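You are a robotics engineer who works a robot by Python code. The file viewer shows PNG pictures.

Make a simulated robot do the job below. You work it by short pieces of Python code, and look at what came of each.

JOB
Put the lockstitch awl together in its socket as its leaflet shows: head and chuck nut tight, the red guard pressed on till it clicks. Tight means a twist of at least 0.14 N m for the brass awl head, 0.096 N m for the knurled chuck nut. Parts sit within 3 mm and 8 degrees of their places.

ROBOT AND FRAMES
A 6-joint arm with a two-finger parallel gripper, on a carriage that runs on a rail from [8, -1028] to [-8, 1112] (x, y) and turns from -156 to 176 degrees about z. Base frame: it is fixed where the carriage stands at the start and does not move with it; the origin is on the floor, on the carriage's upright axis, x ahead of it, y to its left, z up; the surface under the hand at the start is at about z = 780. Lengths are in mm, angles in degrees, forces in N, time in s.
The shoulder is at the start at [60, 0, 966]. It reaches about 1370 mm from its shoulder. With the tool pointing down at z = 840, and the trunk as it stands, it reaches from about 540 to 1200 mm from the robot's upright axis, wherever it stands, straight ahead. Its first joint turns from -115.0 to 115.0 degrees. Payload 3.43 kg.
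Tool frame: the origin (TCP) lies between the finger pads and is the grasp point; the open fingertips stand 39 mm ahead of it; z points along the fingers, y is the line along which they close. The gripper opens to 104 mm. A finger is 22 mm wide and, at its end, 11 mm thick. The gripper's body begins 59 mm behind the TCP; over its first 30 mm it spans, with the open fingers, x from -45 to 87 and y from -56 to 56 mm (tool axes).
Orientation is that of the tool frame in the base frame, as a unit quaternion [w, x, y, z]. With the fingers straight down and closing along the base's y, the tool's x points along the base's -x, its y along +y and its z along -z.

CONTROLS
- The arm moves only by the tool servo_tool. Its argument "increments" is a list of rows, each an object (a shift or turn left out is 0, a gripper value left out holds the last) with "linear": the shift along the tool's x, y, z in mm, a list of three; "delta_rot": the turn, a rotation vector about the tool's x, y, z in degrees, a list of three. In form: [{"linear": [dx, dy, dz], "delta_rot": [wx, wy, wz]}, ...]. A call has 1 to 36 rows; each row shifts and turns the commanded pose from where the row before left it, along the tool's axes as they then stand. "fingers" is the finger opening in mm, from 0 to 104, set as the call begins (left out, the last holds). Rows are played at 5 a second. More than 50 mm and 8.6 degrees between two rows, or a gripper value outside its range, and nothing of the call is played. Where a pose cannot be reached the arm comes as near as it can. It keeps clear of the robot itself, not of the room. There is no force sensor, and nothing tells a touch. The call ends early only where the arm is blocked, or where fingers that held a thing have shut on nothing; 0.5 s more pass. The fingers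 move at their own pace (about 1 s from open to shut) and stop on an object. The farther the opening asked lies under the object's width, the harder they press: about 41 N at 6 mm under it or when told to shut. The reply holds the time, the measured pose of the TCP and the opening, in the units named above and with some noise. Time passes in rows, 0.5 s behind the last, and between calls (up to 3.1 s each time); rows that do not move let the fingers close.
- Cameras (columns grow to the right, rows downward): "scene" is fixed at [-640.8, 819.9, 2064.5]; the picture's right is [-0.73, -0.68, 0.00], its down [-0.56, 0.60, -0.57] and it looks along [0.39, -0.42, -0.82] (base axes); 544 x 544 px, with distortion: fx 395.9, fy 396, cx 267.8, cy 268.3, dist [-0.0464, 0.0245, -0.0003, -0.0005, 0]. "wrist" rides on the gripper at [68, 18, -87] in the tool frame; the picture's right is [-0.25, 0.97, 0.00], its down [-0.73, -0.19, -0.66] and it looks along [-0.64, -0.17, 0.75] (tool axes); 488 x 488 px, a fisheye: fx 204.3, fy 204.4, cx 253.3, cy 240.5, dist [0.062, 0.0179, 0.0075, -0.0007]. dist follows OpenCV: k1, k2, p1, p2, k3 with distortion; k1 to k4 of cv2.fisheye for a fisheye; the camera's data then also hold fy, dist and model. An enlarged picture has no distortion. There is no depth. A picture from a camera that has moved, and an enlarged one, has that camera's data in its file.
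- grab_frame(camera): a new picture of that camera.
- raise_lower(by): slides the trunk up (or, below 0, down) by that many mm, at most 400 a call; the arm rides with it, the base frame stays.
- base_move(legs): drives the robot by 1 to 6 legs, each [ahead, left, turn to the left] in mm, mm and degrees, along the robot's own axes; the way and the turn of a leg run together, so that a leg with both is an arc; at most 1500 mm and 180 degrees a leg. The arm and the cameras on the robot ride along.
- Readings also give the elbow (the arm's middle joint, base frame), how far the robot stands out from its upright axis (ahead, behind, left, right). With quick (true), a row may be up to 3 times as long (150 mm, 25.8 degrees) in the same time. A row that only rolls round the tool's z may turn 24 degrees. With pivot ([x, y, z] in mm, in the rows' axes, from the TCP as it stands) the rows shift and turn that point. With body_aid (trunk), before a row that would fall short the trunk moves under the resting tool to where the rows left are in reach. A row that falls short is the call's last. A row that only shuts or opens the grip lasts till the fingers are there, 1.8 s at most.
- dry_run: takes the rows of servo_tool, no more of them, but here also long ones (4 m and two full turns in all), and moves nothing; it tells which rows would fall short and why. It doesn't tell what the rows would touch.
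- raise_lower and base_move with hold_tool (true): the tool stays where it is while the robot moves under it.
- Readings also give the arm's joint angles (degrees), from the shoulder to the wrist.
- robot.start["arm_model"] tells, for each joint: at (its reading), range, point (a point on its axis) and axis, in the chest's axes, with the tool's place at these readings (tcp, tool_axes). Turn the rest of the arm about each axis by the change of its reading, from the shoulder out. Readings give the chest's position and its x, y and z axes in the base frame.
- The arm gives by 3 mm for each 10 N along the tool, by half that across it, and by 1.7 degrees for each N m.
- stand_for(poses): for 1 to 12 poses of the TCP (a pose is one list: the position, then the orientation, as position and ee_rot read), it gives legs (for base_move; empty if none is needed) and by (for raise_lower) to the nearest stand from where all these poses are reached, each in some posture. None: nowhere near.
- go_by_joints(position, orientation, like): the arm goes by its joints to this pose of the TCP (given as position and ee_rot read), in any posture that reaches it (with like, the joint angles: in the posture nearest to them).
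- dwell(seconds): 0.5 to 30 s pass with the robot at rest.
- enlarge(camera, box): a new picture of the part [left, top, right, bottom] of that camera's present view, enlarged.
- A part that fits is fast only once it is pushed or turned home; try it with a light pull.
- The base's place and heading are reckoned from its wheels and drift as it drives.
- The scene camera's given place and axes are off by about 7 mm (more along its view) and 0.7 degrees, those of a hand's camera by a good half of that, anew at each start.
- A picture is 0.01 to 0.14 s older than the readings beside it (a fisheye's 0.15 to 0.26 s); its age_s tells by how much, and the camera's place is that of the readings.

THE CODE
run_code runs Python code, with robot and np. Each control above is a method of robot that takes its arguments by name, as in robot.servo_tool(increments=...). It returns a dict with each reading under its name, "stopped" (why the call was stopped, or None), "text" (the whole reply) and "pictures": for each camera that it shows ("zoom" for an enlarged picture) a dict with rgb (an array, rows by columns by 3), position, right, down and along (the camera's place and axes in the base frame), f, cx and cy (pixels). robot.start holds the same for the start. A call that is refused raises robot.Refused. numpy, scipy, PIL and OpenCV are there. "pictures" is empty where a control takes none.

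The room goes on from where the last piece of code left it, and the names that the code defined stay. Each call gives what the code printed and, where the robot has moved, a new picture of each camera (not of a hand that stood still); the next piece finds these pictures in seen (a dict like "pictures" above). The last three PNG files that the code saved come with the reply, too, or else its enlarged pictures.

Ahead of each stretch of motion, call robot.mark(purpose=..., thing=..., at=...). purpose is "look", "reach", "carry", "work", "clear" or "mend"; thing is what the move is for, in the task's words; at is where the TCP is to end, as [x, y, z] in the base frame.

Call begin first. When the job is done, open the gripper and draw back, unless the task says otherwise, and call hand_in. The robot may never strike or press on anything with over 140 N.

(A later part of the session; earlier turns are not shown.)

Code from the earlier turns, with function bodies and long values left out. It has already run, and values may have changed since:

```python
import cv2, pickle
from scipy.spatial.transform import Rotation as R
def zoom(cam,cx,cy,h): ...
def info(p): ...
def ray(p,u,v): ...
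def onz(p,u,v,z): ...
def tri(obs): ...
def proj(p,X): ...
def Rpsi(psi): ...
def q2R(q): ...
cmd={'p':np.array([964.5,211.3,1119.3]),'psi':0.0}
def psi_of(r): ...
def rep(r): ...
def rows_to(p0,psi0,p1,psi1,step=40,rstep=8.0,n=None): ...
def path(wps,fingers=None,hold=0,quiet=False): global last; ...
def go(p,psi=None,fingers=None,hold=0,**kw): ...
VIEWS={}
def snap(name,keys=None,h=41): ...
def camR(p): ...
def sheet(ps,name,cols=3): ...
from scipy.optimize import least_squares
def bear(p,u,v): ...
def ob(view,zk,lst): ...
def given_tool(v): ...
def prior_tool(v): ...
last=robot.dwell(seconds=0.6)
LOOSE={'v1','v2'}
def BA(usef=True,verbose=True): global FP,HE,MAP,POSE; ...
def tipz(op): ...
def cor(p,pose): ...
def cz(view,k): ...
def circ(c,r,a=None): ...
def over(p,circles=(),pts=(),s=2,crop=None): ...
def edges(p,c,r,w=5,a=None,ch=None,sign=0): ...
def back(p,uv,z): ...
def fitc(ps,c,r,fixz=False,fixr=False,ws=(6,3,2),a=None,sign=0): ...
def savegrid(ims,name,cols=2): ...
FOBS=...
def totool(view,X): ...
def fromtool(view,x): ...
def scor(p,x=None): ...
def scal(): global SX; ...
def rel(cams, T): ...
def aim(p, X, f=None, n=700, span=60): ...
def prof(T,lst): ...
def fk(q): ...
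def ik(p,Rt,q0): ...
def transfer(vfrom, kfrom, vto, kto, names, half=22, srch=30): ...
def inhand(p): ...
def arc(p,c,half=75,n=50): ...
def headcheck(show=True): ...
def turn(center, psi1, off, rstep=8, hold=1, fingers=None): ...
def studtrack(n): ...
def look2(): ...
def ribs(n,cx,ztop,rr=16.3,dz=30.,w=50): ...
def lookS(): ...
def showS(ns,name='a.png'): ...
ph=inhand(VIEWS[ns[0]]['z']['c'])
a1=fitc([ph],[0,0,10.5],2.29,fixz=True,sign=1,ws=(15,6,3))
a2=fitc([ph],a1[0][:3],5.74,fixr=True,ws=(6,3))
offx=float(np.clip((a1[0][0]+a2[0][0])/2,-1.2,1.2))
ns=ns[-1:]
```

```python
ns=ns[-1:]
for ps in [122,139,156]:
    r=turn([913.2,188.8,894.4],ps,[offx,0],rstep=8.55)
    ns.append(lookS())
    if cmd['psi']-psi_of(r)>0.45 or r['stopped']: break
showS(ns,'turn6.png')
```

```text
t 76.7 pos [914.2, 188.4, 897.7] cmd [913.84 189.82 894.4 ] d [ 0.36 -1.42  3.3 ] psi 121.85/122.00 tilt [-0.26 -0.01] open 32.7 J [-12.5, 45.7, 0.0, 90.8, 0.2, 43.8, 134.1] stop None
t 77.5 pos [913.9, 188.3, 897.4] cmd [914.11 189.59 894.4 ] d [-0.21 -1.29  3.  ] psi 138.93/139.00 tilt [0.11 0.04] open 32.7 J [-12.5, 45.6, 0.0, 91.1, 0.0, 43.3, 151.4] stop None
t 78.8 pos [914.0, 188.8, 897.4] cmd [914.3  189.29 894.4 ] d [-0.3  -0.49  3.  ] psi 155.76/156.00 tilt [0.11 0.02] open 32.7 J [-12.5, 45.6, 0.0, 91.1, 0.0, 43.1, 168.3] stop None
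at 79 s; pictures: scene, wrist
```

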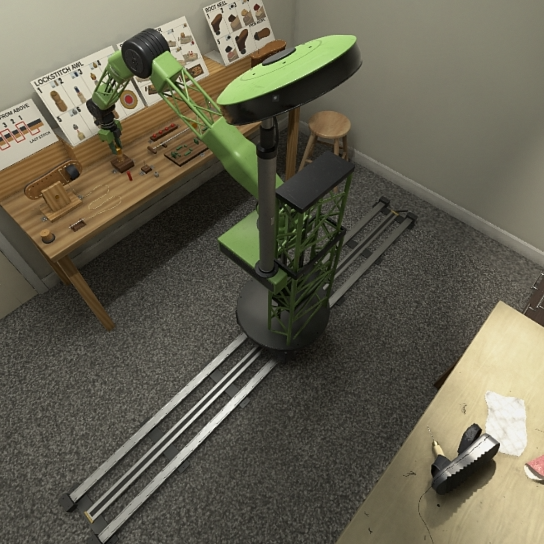

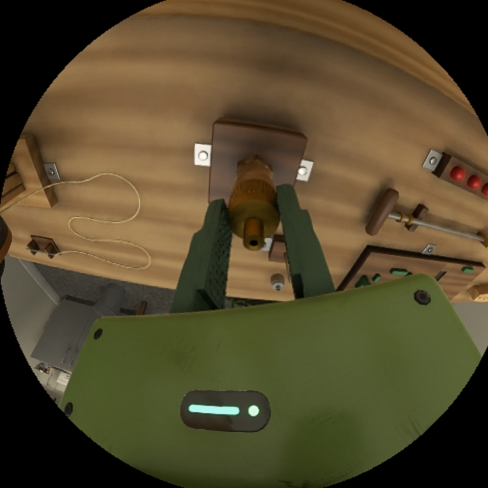

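View /workdir/runs/start0/turn6.png

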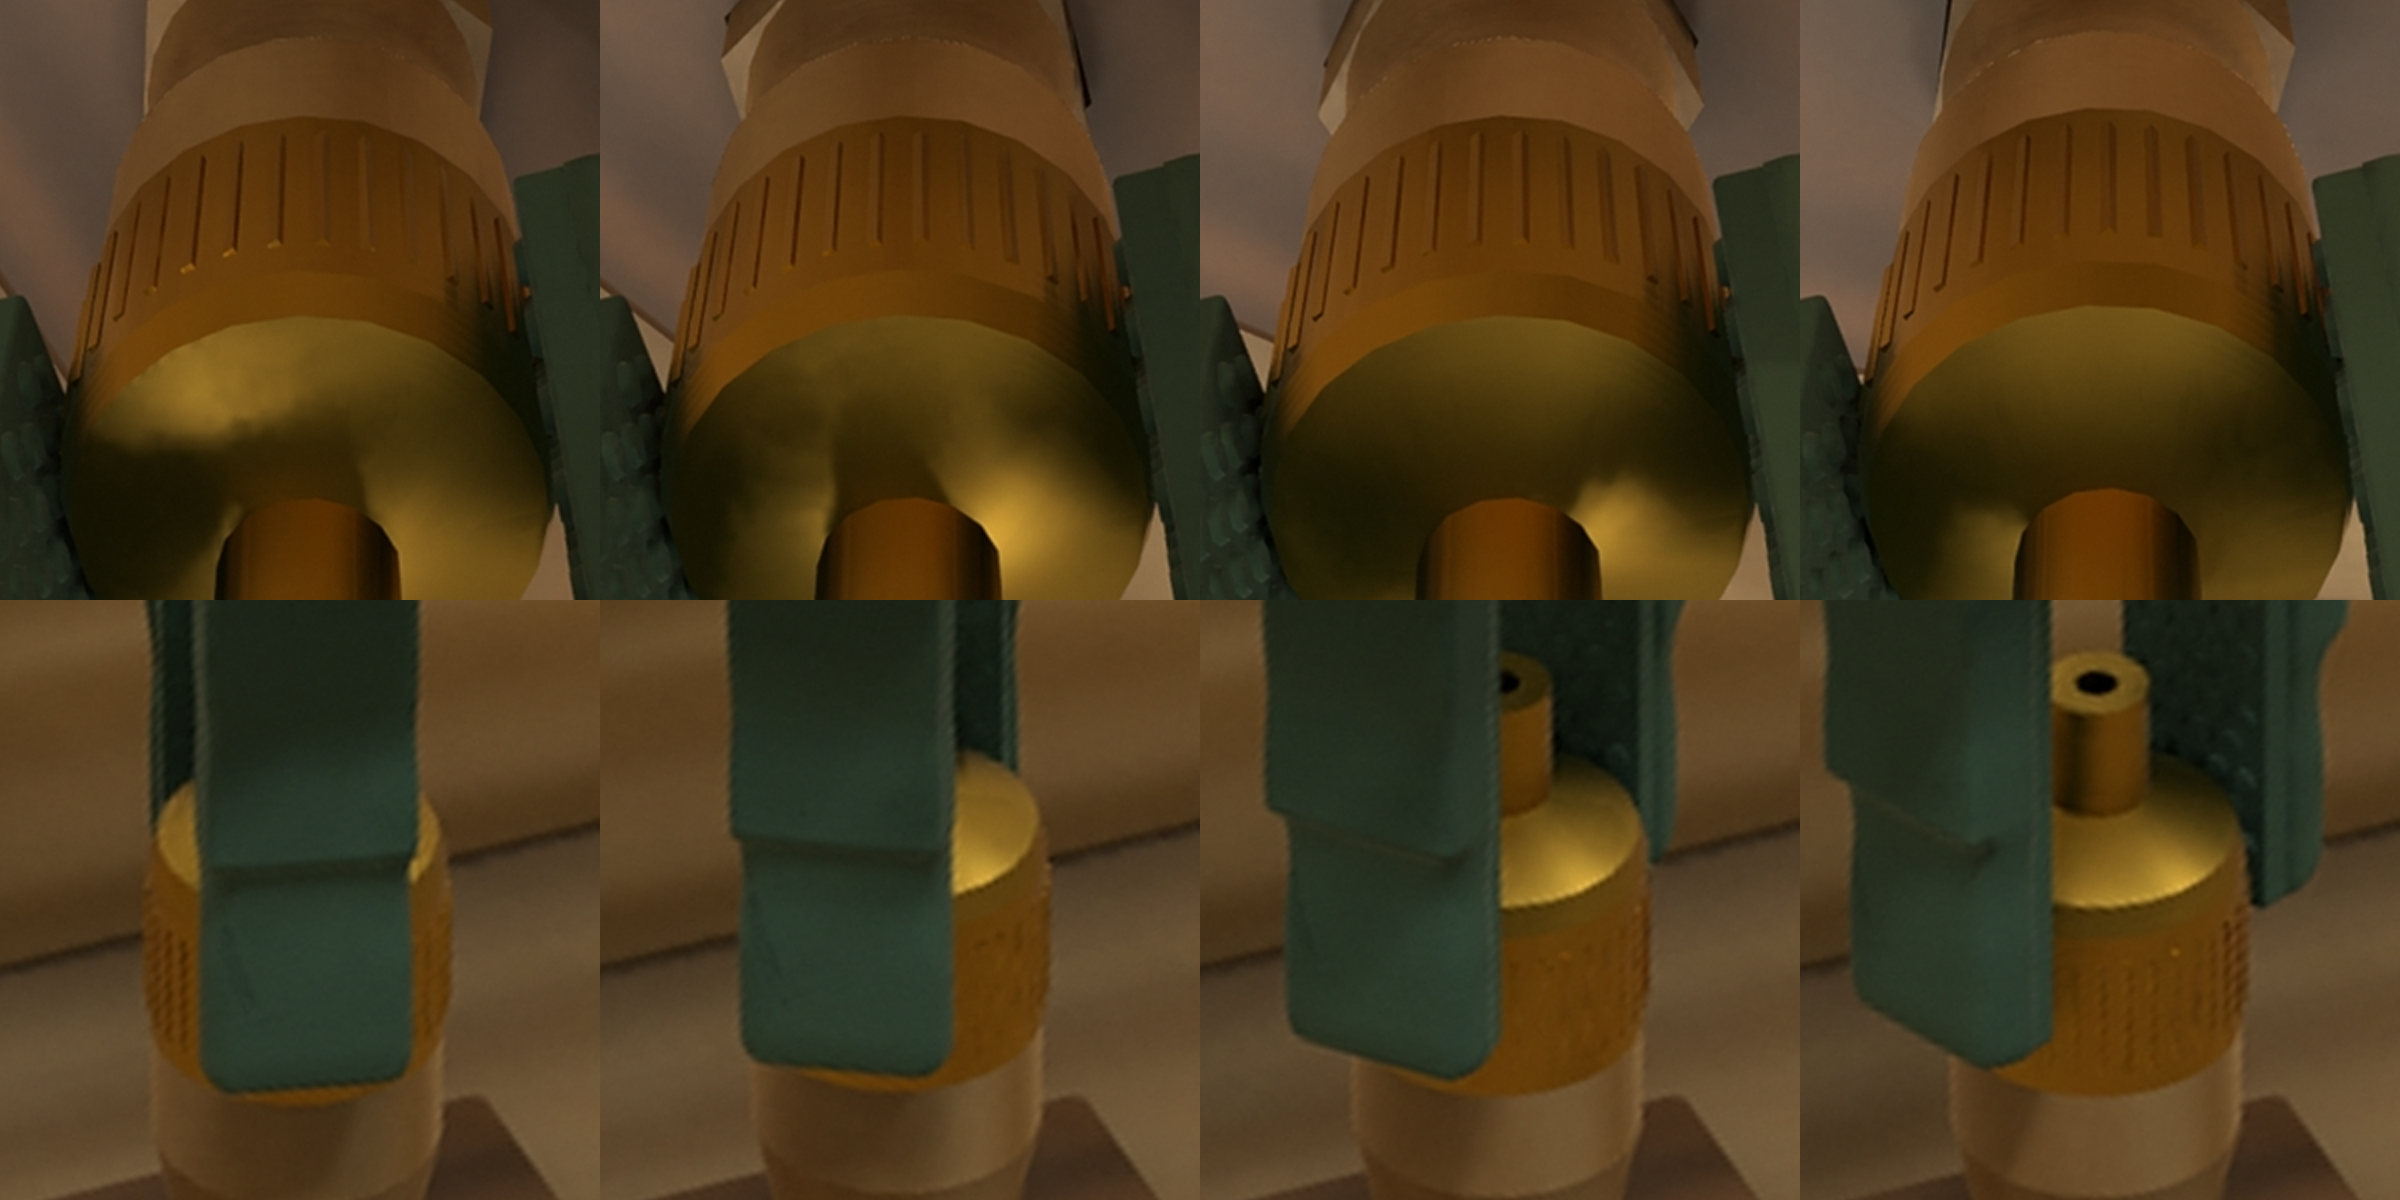

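```python
def rays(p,uv): return np.array([ray(p,u,v)[1] for u,v in uv])
def ortho(p,z=780.,x0=690,y0=-40,n=(340,480),s=1.0):
    X,Y=np.meshgrid(x0+s*np.arange(n[0]),y0+s*np.arange(n[1]));P=np.stack([X,Y,0*X+z],-1);u=proj(p,P).astype(np.float32)
    return cv2.remap(p['rgb'],u[...,0],u[...,1],cv2.INTER_CUBIC)
def relyaw(na,nb):
    Pa=prior_tool(VIEWS[na]);a=cor(VIEWS[na]['full'],Pa);ga=cv2.cvtColor(a['rgb'],cv2.COLOR_RGB2GRAY);gb=cv2.cvtColor(VIEWS[nb]['full']['rgb'],cv2.COLOR_RGB2GRAY)
    gb=np.clip(gb*(ga[30:280,60:430].mean()/gb[30:280,60:430].mean()),0,255).astype(np.uint8)
    m=np.zeros_like(ga);cv2.circle(m,(253,240),232,255,-1);m[270:]=0;m[150:,165:340]=0;m[110:185,190:215]=255;m[110:182,296:316]=255
    f=cv2.goodFeaturesToTrack(ga,200,0.02,5,mask=m);g,st,er=cv2.calcOpticalFlowPyrLK(ga,gb,f,None,winSize=(13,13),maxLevel=3)
    f=f[st[:,0]==1,0];g=g[st[:,0]==1,0];X=np.array([onz(a,u,v,788) for u,v in f])
    def res(x): return (proj(cor(VIEWS[nb]['full'],(Pa[0]+x[:3],Pa[1]*R.from_rotvec(x[3:],degrees=True))),X)-g).ravel()
    s=least_squares(res,np.zeros(6),loss='cauchy',f_scale=.2);return s.x,len(f),np.median(np.abs(s.fun))
print([(n,VIEWS[n]['cmd'][1]) for n in VIEWS if 'sc' in VIEWS[n]])
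for a in ['v20','v25','v29']: print(a,ns[-1],relyaw(a,ns[-1]))
print(last['text'])
```

```text
[('v14', -178), ('v15', -178), ('v16', -178), ('v17', -150.0), ('v18', -30.0), ('v19', 60.0), ('v20', 155.0), ('v21', -178), ('v22', -178), ('v23', -67.0), ('v24', 44.0), ('v25', 155.0), ('v26', -178), ('v27', -67.0), ('v28', 44.0), ('v29', 155.0), ('v30', -30), ('v31', 4.0), ('v32', 29.0), ('v33', 54.0), ('v34', 71.0), ('v35', 88.0), ('v36', 105.0), ('v37', 122.0), ('v38', 139.0), ('v39', 156.0)]
v20 v39 (array([ 1.62,  1.12, -0.23, -0.29, -0.11,  3.46]), 89, np.float64(0.14228362110827675))
v25 v39 (array([ 0.69, -0.03,  0.73,  0.13, -0.18,  3.63]), 80, np.float64(0.13965828205672892))
v29 v39 (array([1.79, 0.87, 1.95, 0.1 , 0.14, 4.  ]), 83, np.float64(0.17910891149851693))
time: 78.8
position: [914.0, 188.8, 897.4]
ee_rot: [0.0, 0.978, 0.21, 0.001]
opening: 32.7
joint angles: [-12.5, 45.6, 0.0, 91.1, 0.0, 43.1, 168.3]
elbow: [571.6, 112.1, 1415.2]
joints allow a turn about the tool's z of: [0.0, -340.0]
trunk travel left (down, up): [-581.0, 409.0]
robot x, y, heading: [1.6, 2.2, 0.0]
stands out: [1008.0, 318.0, 1343.0, 1259.0]
chest position: [-0.4, 0.5, 966.4]
chest axes: [[1.0, 0.0, 0.0001], [0.0, 1.0, 0.0], [-0.0001, 0.0, 1.0]]
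at 79 s; pictures: none, as the robot has not moved
```

```python
last=robot.dwell(seconds=0.6);rep(last)
n=lookS()
for a in ['v20','v25','v29','v39']: print(a,n,relyaw(a,n))
showS(['v38','v39',n],'turn7.png')
```

```text
t 79.4 pos [914.0, 188.8, 897.3] cmd [914.3  189.29 894.4 ] d [-0.3  -0.49  2.9 ] psi 155.76/156.00 tilt [0.11 0.02] open 32.7 J [-12.5, 45.6, 0.0, 91.2, 0.0, 43.1, 168.3] stop None
v20 v40 (array([ 1.58,  1.13, -0.38, -0.29, -0.06,  3.48]), 89, np.float64(0.1564418952554405))
v25 v40 (array([ 0.75,  0.01,  0.56,  0.14, -0.18,  3.64]), 80, np.float64(0.12440397616639132))
v29 v40 (array([1.77, 0.86, 1.78, 0.09, 0.19, 4.01]), 83, np.float64(0.17924843860055262))
v39 v40 (array([ 0.06, -0.01, -0.19,  0.01,  0.  ,  0.01]), 95, np.float64(0.03652391956472911))
at 79 s; pictures: scene, wrist, turn7.png
```

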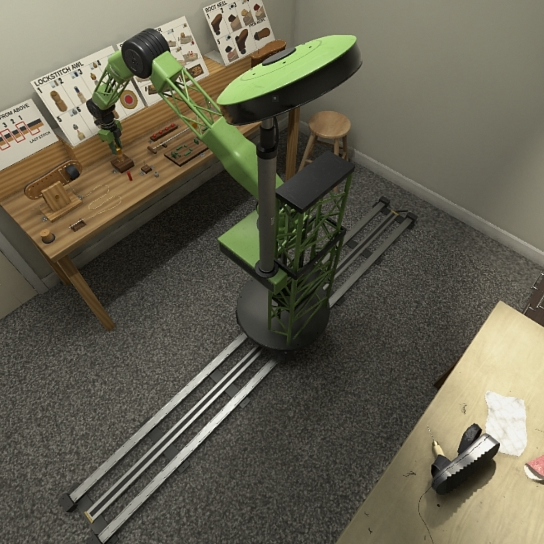

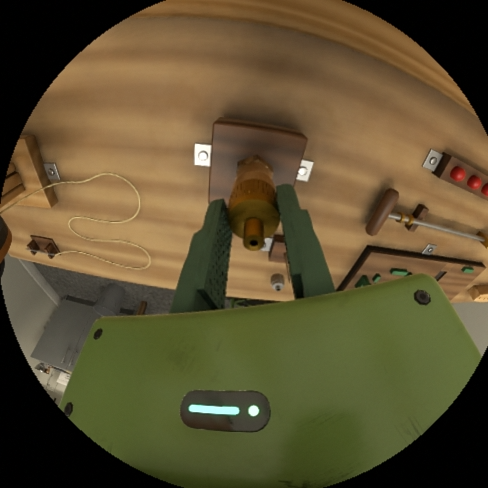

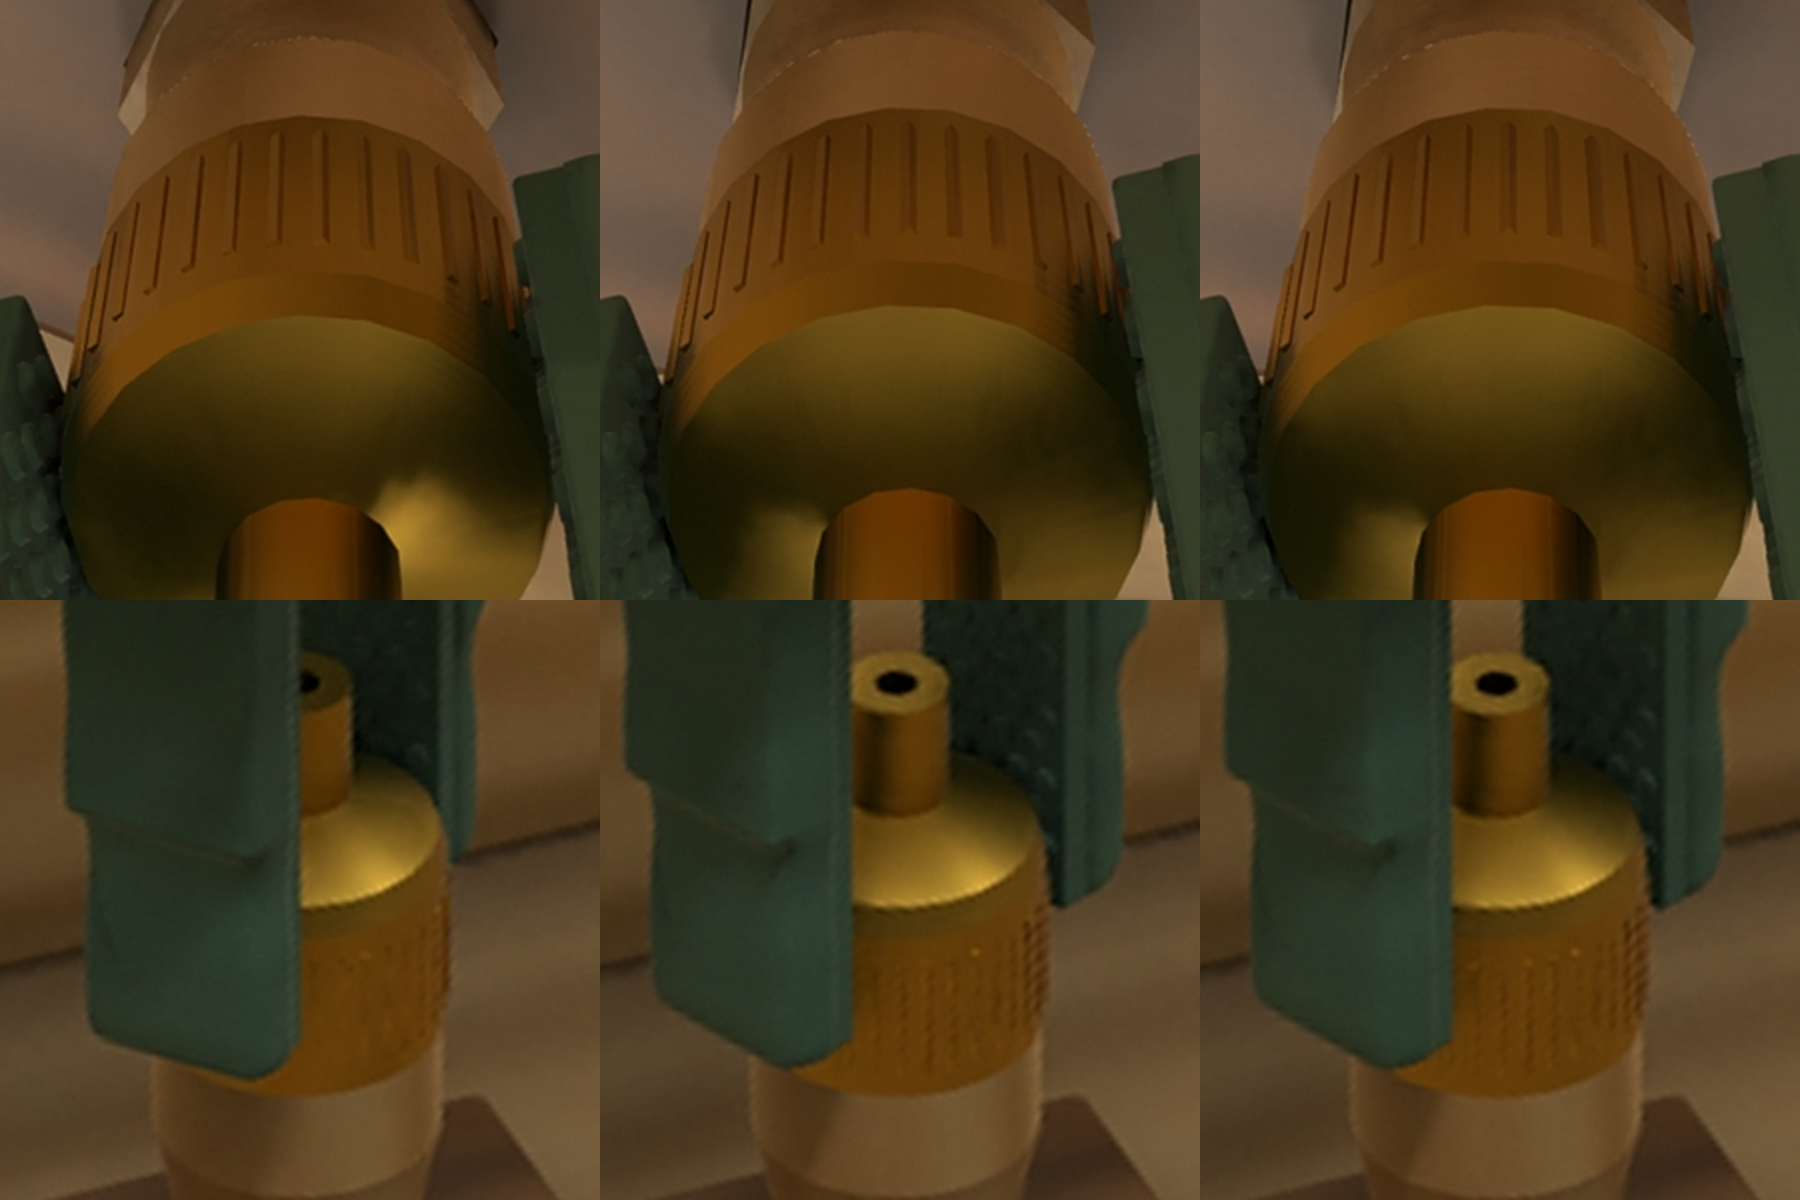

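```python
def settle():
    global last
    last=robot.dwell(seconds=0.5);rep(last);return last
r=path([([913.2,188.8,893.5],156,{'n':2}),([913.2,188.8,893.5],132.2,{'rstep':23.9})],fingers=40)
r=go(cmd['p'],fingers=27.5)
settle()
def lookT():
    n=lookS();VIEWS[n]['z']['L']=zoom('wrist',215,135,41);VIEWS[n]['z']['R']=zoom('wrist',400,240,50);return n
ns=[lookT()]
r=go(cmd['p'],cmd['psi']+8,rstep=4);settle();ns.append(lookT())
print(relyaw(ns[0],ns[1]))
showS(ns,'turn8.png')
savegrid([VIEWS[n]['z'][k]['rgb'] for k in 'LR' for n in ns],'turn8b.png',4)
```

```text
t 80.7 pos [914.9, 188.1, 897.1] cmd [913.2 188.8 893.5] d [ 1.7 -0.7  3.6] psi 132.10/132.20 tilt [0.1  0.05] open 40.1 J [-12.4, 45.6, 0.0, 91.3, 0.1, 43.0, 144.5] stop None
t 81.8 pos [914.7, 188.1, 897.1] cmd [913.2 188.8 893.5] d [ 1.5 -0.7  3.6] psi 132.10/132.20 tilt [0.1  0.05] open 32.8 J [-12.4, 45.6, 0.0, 91.3, 0.1, 42.9, 144.5] stop None
t 82.3 pos [914.7, 188.1, 897.1] cmd [913.2 188.8 893.5] d [ 1.5 -0.7  3.6] psi 132.10/132.20 tilt [0.1  0.05] open 32.8 J [-12.4, 45.6, 0.0, 91.3, 0.1, 42.9, 144.5] stop None
t 83.1 pos [914.3, 187.4, 896.6] cmd [913.2 188.8 893.5] d [ 1.1 -1.4  3.1] psi 139.87/140.20 tilt [ 0.25 -0.03] open 32.8 J [-12.4, 45.6, 0.0, 91.4, -0.3, 42.9, 152.4] stop None
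t 83.6 pos [914.2, 187.3, 896.6] cmd [913.2 188.8 893.5] d [ 1.  -1.5  3.1] psi 139.87/140.20 tilt [ 0.25 -0.03] open 32.8 J [-12.4, 45.6, 0.0, 91.4, -0.2, 42.8, 152.5] stop None
(array([-0.46, -0.01, -0.55, -0.15, -0.17,  7.7 ]), 45, np.float64(0.2419488776939147))
at 84 s; pictures: scene, wrist, turn8.png, turn8b.png
```

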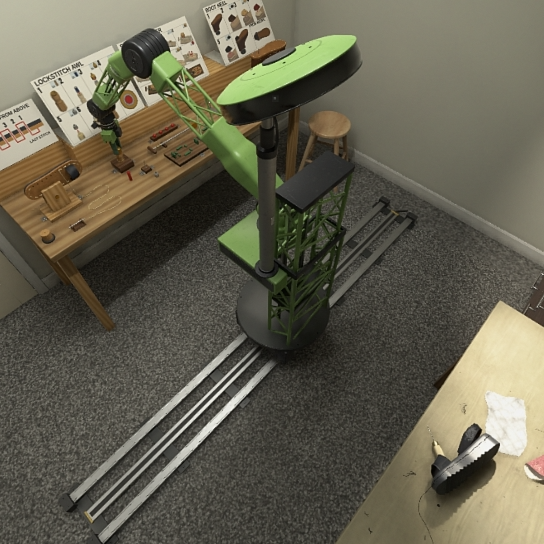

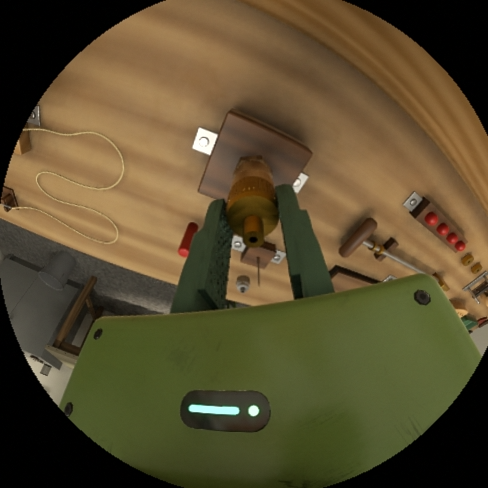

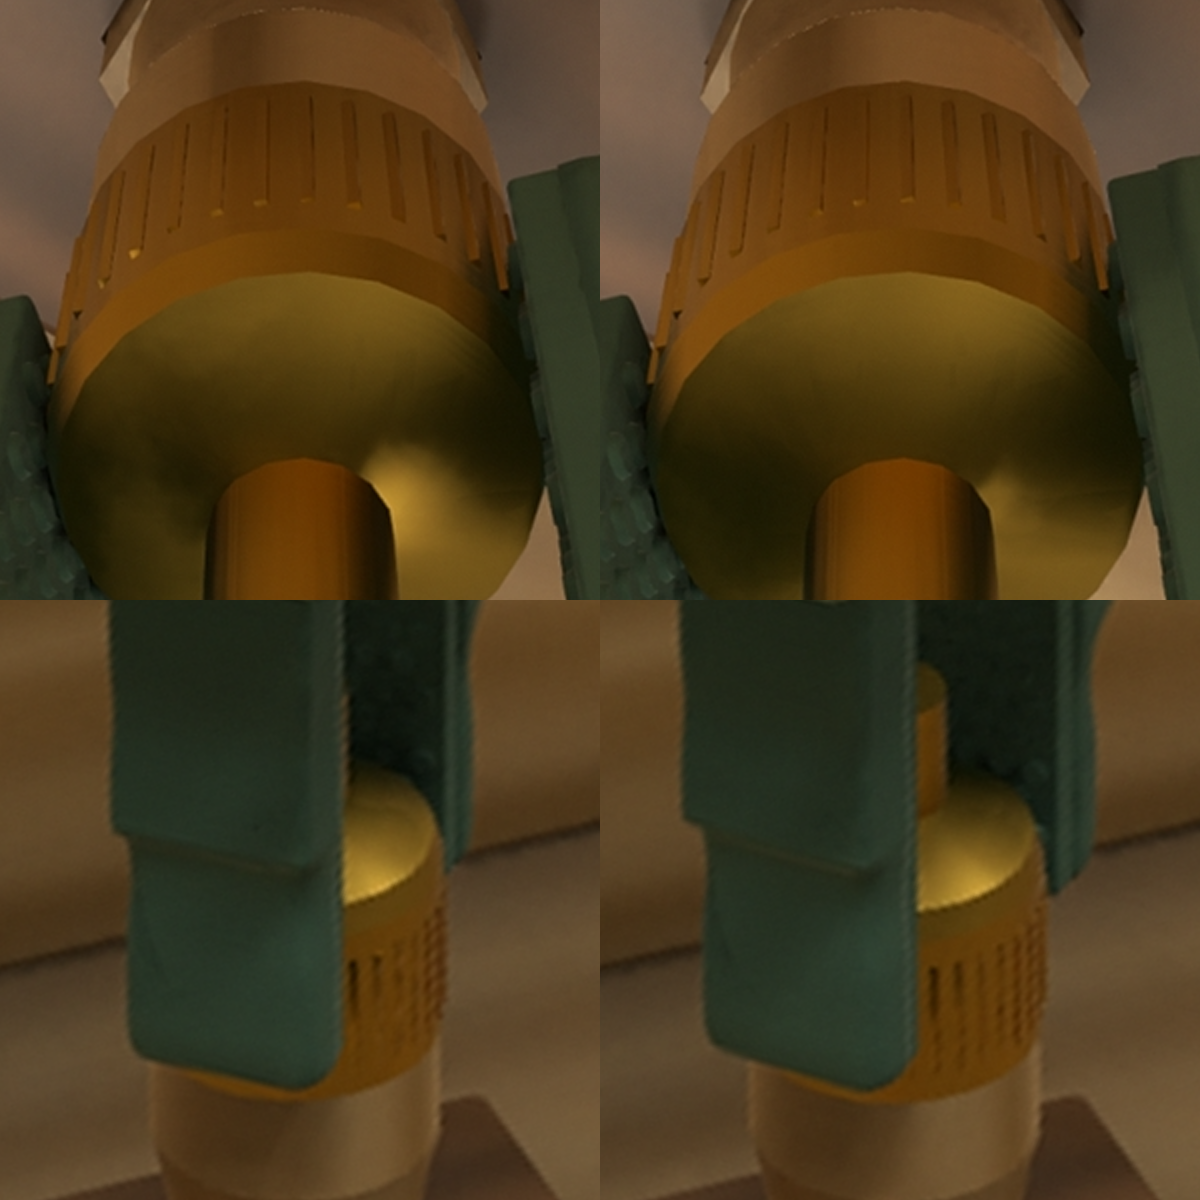

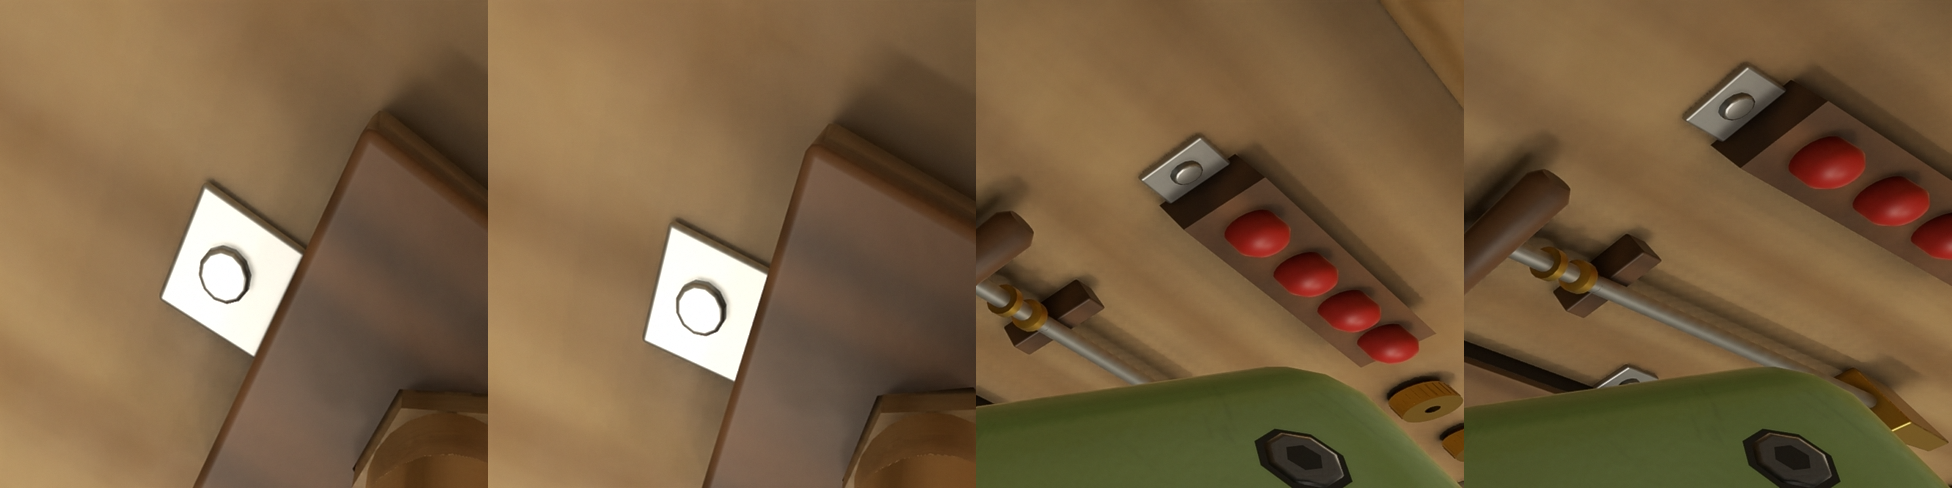

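```python
r=go(cmd['p'],cmd['psi']+8,rstep=4);settle();ns.append(lookT())
print(relyaw(ns[1],ns[2]))
showS(ns,'turn8.png')
```

```text
t 84.3 pos [914.1, 187.7, 896.4] cmd [913.2 188.8 893.5] d [ 0.9 -1.1  2.9] psi 147.70/148.20 tilt [-0.11 -0.03] open 32.8 J [-12.5, 45.7, 0.0, 91.2, -0.1, 43.2, 160.1] stop None
t 84.8 pos [914.1, 187.7, 896.4] cmd [913.2 188.8 893.5] d [ 0.9 -1.1  2.9] psi 147.70/148.20 tilt [-0.11 -0.03] open 32.8 J [-12.5, 45.7, 0.0, 91.2, -0.1, 43.2, 160.1] stop None
(array([ 0.23,  0.42, -0.38,  0.32, -0.45,  7.73]), 51, np.float64(0.35925438916569874))
at 85 s; pictures: scene, wrist, turn8.png
```

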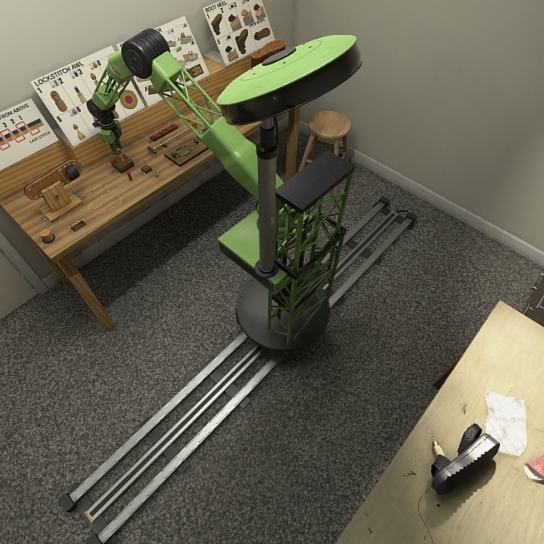

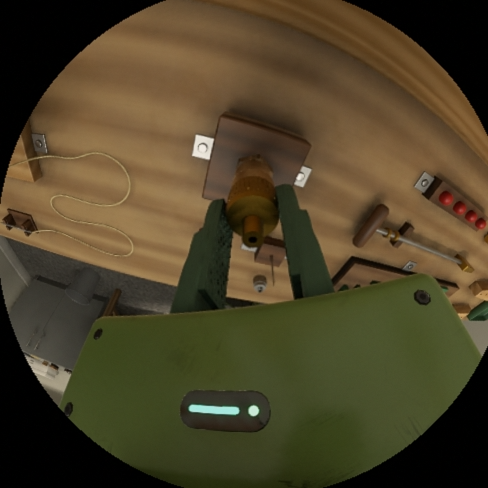

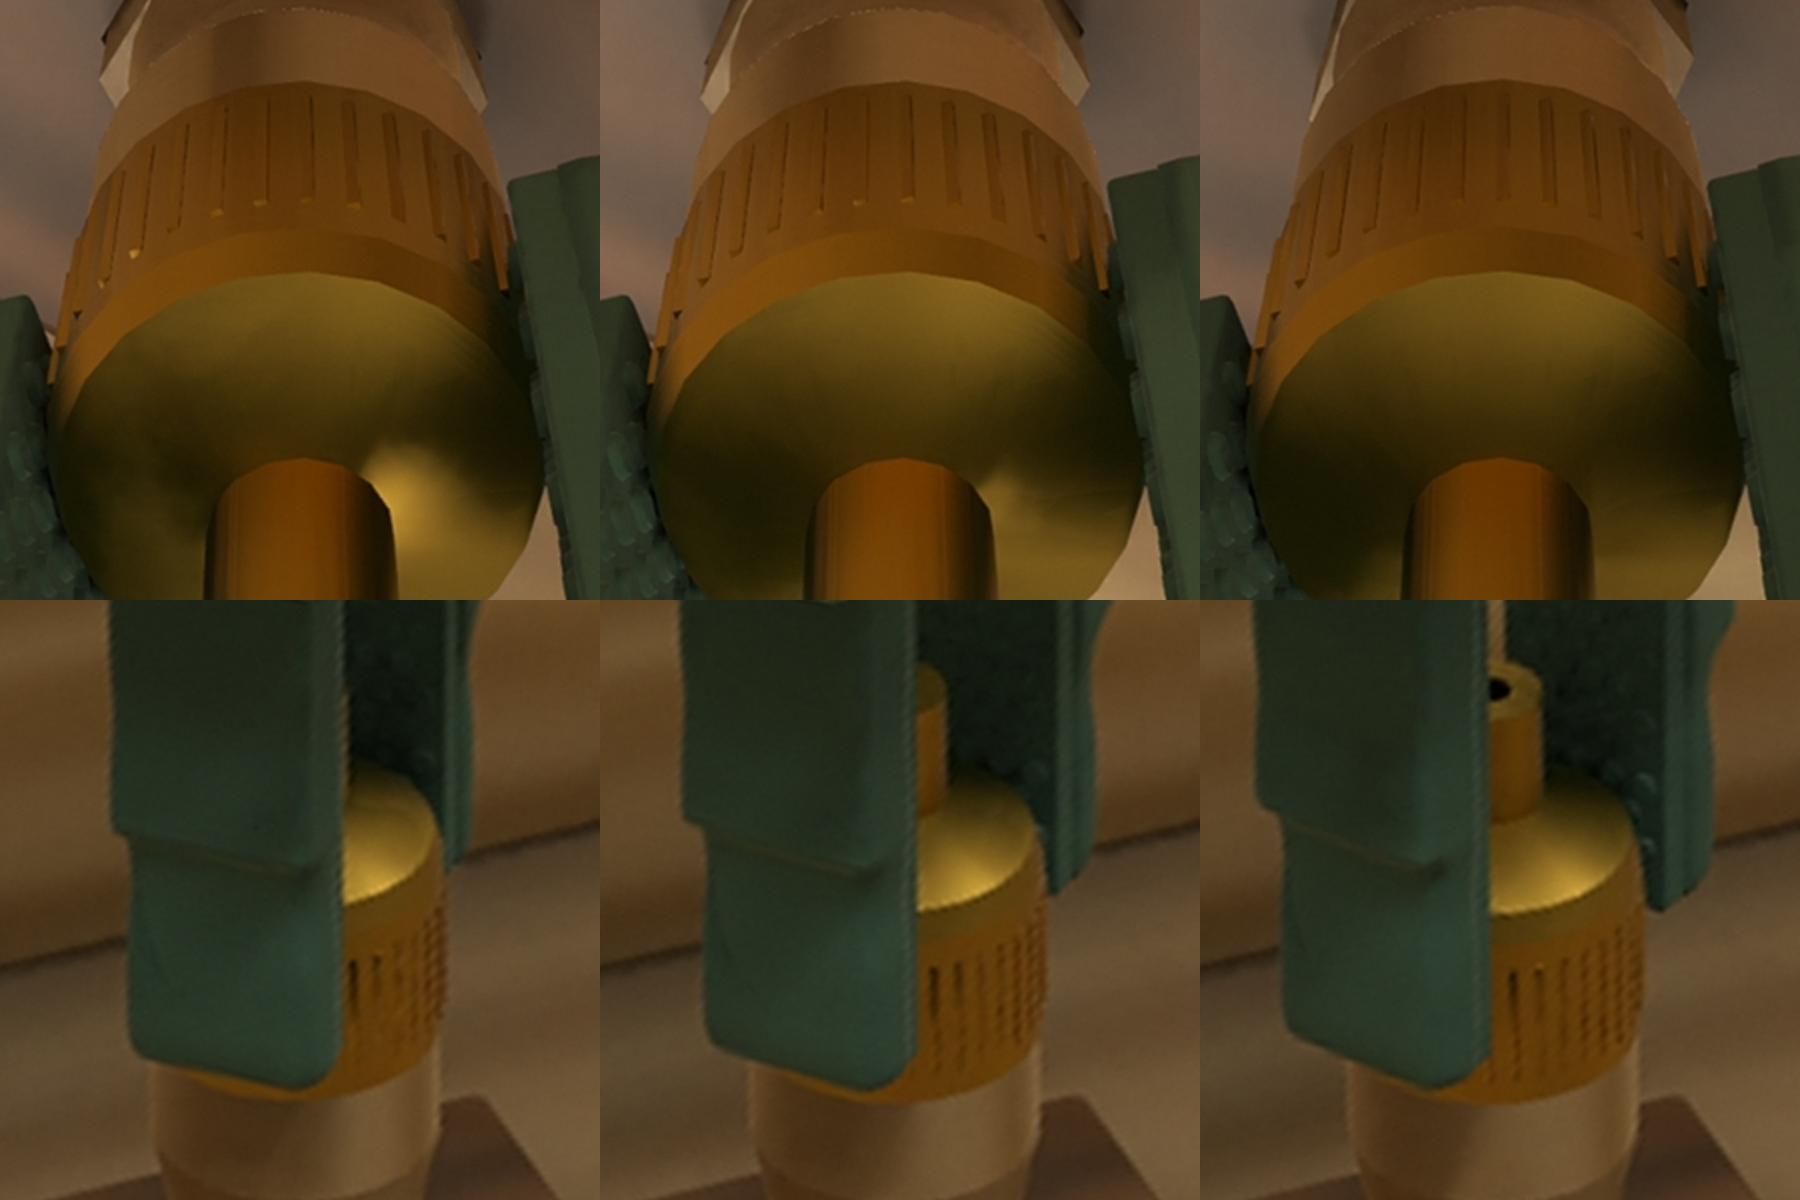

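```python
robot.mark(purpose='clear',thing='brass awl head',at=[913,189,945])
r=go(cmd['p'],fingers=40)
n=lookT();print(relyaw(ns[-1],n));studtrack(n)
robot.mark(purpose='reach',thing='needle',at=[803,128,839])
r=path([([913.2,188.8,940],140,{'step':25})])
r=path([([880,170,945],124),([815,135,915],98),([803.2,128.6,890],90),([803.2,128.6,872],90,{'step':10})],fingers=18)
settle()
v=snap('n1',['needle','nut'],h=41)
print(prior_tool(v)[0],list(v['z']))
savegrid([over(cz('n1',k),[],list(MAP.values()),s=2) for k in v['z']],'n1.png',2)
```

```text
t 85.3 pos [914.8, 187.0, 896.5] cmd [913.2 188.8 893.5] d [ 1.6 -1.8  3. ] psi 148.06/148.20 tilt [ 0.03 -0.11] open 39.7 J [-12.4, 45.7, 0.0, 91.1, -0.1, 43.3, 160.6] stop None
(array([ 0.61, -0.89,  0.01, -0.03, -0.01,  0.37]), 72, np.float64(0.05572382889373273))
v44 stud top by scene: z 908.88 side -0.53
t 86.2 pos [911.1, 187.7, 943.5] cmd [913.2 188.8 940. ] d [-2.1 -1.1  3.5] psi 140.12/140.00 tilt [-0.07 -0.15] open 39.7 J [-12.4, 43.2, 0.0, 89.9, -0.1, 47.0, 152.6] stop None
t 88.3 pos [803.6, 127.4, 875.7] cmd [803.2 128.6 872. ] d [ 0.4 -1.2  3.7] psi 90.08/90.00 tilt [ 0.32 -0.  ] open 17.5 J [-9.8, 40.2, 0.0, 109.5, -0.1, 30.0, 99.9] stop None
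t 88.8 pos [803.6, 127.4, 875.8] cmd [803.2 128.6 872. ] d [ 0.4 -1.2  3.8] psi 90.16/90.00 tilt [0.24 0.08] open 17.5 J [-9.8, 40.2, 0.0, 109.5, -0.1, 30.0, 99.9] stop None
[802.82 127.5  875.47] ['needle', 'nut']
at 89 s; pictures: scene, wrist, n1.png
```

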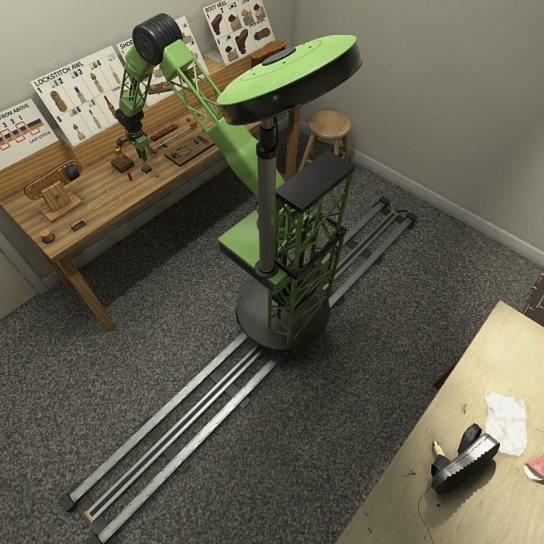

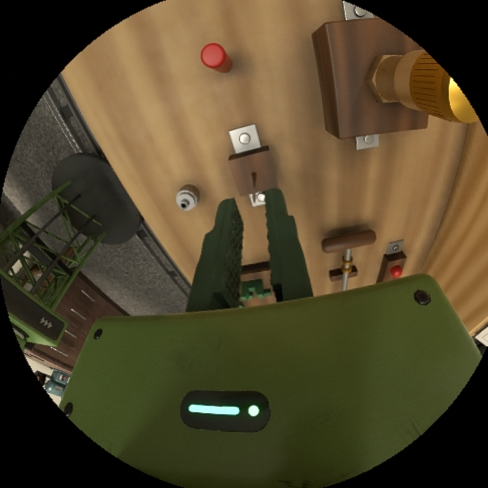

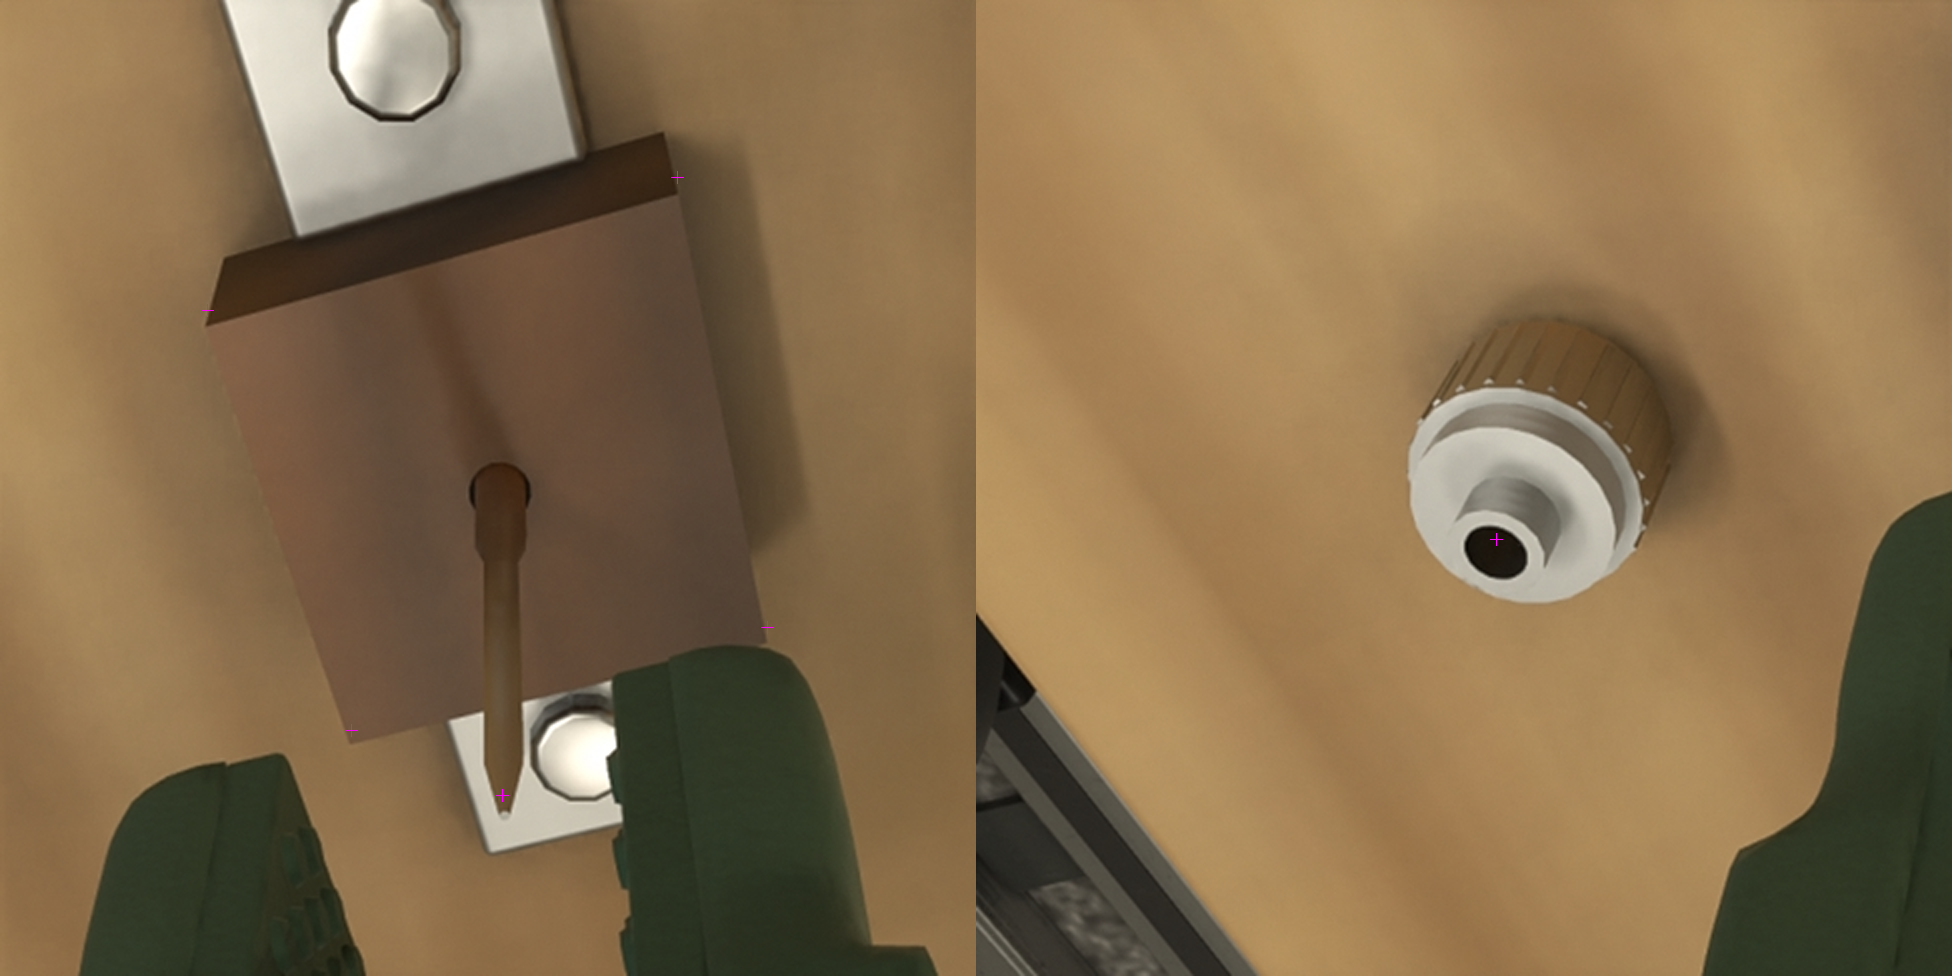

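```python
def ob2(view,zk,lst): ob(view,zk,[(n,(u%976+.5)/2-.5,(v%976+.5)/2-.5) for n,u,v in lst])
ob2('n1','needle',[('n1',205,326),('n2',350,744),('n3',767,642),('n4',679,193),('ntip',505,816)])
ob2('n1','nut',[('nut',1495.5,552)])
FOBS+= [(1,-1,17.6,bear(v['z']['needle'],283/2,752/2)),(1,1,17.6,bear(v['z']['needle'],611/2,676/2))]
v['z']['guard']=zoom('wrist',216,57,30);pp=cz('n1','guard');g=fitc([pp],MAP['guard']-[0,1,1.5],7,fixz=True,ws=(10,4,2));print(g)
LOOSE|={'v8','v10','v11'}
BA();H=MAP['handle'];scal()
NB=np.mean([MAP[k] for k in ['n1','n2','n3','n4']],0);print(NB,MAP['ntip'],POSE['n1'][0])
```

```text
(array([803.54, 220.52, 826.59,   7.26]), 0.01807188842521068)
cost 45.005374422418825 he [-0.53 -0.23 -1.81  0.03  0.02  0.04 10.39  0.89 39.09  0.36] sd [0.26 0.22 0.79 0.06 0.06 0.1  0.09 0.1  0.69 0.01]
rms 0.756530129015516 [(('v3', 'pA1'), 3.0), (('v6', 'n4'), 1.9), (('v6', 'n3'), 1.8), (('v6', 'nut'), 1.7), (('v9', 'pA2'), 1.3)] fing [0.71 2.24 0.88 0.88 0.51 1.28 0.4  0.52 0.55 0.45 0.22 0.78]
n1 dv [-0.17  0.83 -0.72 -0.01 -0.02  0.03] vs cmd [-0.55 -0.28  2.75] [-0.02 -0.25 -0.1 ]
v0 dv [-0.41 -0.11  0.08 -0.05  0.05  0.  ] vs cmd [0.09 0.24 0.09] [-0.05 -0.02 -0.03]
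v1 dv [ 2.02 -1.35  4.98 -0.06 -0.    1.65] vs cmd [4.71 0.35 4.53] [-0.22 -0.23  1.66]
v10 dv [-0.39  0.74 -0.44  0.09 -0.08 -0.02] vs cmd [-1.41  1.43 -1.08] [ 0.1  -0.03 -0.18]
v11 dv [-1.19  1.56  0.75  0.16 -0.16 -0.05] vs cmd [-1.17  2.25  0.17] [ 0.15 -0.09 -0.17]
v13 dv [ 0.09 -0.17  0.4  -0.04  0.01 -0.04] vs cmd [-1.18 -1.35  0.51] [-0.01  0.13 -0.1 ]
v2 dv [ 1.09 -0.26  2.14  0.07  0.04  0.99] vs cmd [1.73 1.48 1.69] [-0.16 -0.1   0.67]
v3 dv [ 0.23 -0.08 -0.04  0.03 -0.04  0.04] vs cmd [ 1.    2.03 -0.53] [-0.24 -0.1  -0.1 ]
v4 dv [-0.11  0.4  -0.72  0.01  0.03  0.07] vs cmd [-0.75  1.79 -1.3 ] [-0.26 -0.   -0.03]
v6 dv [-0.04 -0.46 -0.07 -0.01  0.05  0.02] vs cmd [-0.44  0.8   0.66] [-0.17  0.02 -0.15]
v8 dv [-0.25 -0.12  1.26  0.15 -0.01  0.1 ] vs cmd [-0.95  0.64  2.04] [-0.09 -0.04 -0.03]
v9 dv [ 0.41 -0.23  1.2   0.01 -0.02 -0.07] vs cmd [-1.18 -0.09  0.55] [-0.01  0.03 -0.15]
bobbin [809.55 256.98 814.8 ] [0.26 0.32 0.95]
guard [803.54 221.4  828.34] [0.24 0.26 0.84]
handle [913.1  188.76 869.67] [0.25 0.31 0.85]
head [745.81 211.92 824.69] [0.3  0.31 0.85]
n1 [785.55 146.28 796.3 ] [0.28 0.3  0.86]
n2 [785.69 110.27 796.43] [0.31 0.34 0.87]
n3 [821.6  110.37 796.26] [0.29 0.33 0.87]
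n4 [821.44 146.39 796.28] [0.26 0.29 0.86]
ntip [803.46 128.23 845.32] [0.27 0.31 0.84]
nut [733.69 120.17 804.37] [0.35 0.37 0.87]
pA1 [901.53 250.12 782.55] [0.27 0.29 0.88]
pA2 [924.68 250.12 782.58] [0.29 0.3  0.89]
pB1 [902.19 127.64 783.37] [0.37 0.7  1.78]
pB2 [925.15 127.2  782.34] [0.42 0.72 1.83]
sA [913.08 240.86 785.63] [0.28 0.3  0.91]
[-2.08  5.74 11.51 -0.49  0.01  0.02] [ 0.66 -1.22 -1.51 -1.46 -0.75  2.07  1.09 -0.5   0.32  0.71  0.19 -0.23  0.72  2.4  -1.32  0.11 -0.14  0.12  0.97 -0.94 -0.2  -1.06]
[803.57 128.33 796.32] [803.46 128.23 845.32] [802.65 128.32 874.75]
at 89 s; pictures: 317_zoom.png
```

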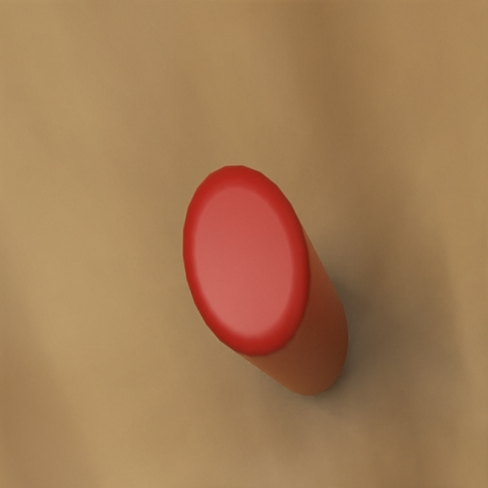

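```python
r=go(cmd['p']+[0.85,0,-38.7],step=14);settle()
v=snap('n2',['needle','nut'],h=41);v['z']['c']=zoom('wrist',253,212,41)
print(prior_tool(v)[0],list(v['z']))
savegrid([over(cz('n2',k),[],list(MAP.values()),s=2) for k in ['c','nut']],'n2.png',2)
```

```text
t 89.9 pos [803.8, 127.9, 837.0] cmd [804.05 128.6  833.3 ] d [-0.25 -0.7   3.7 ] psi 90.16/90.00 tilt [ 0.32 -0.  ] open 17.5 J [-9.7, 42.9, 0.0, 110.1, -0.1, 26.7, 99.8] stop None
t 90.4 pos [803.9, 128.0, 836.8] cmd [804.05 128.6  833.3 ] d [-0.15 -0.6   3.5 ] psi 90.16/90.00 tilt [0.24 0.08] open 17.5 J [-9.7, 42.9, 0.0, 110.1, -0.1, 26.7, 99.8] stop None
[803.53 127.44 837.18] ['needle', 'nut', 'c']
at 90 s; pictures: scene, wrist, n2.png
```

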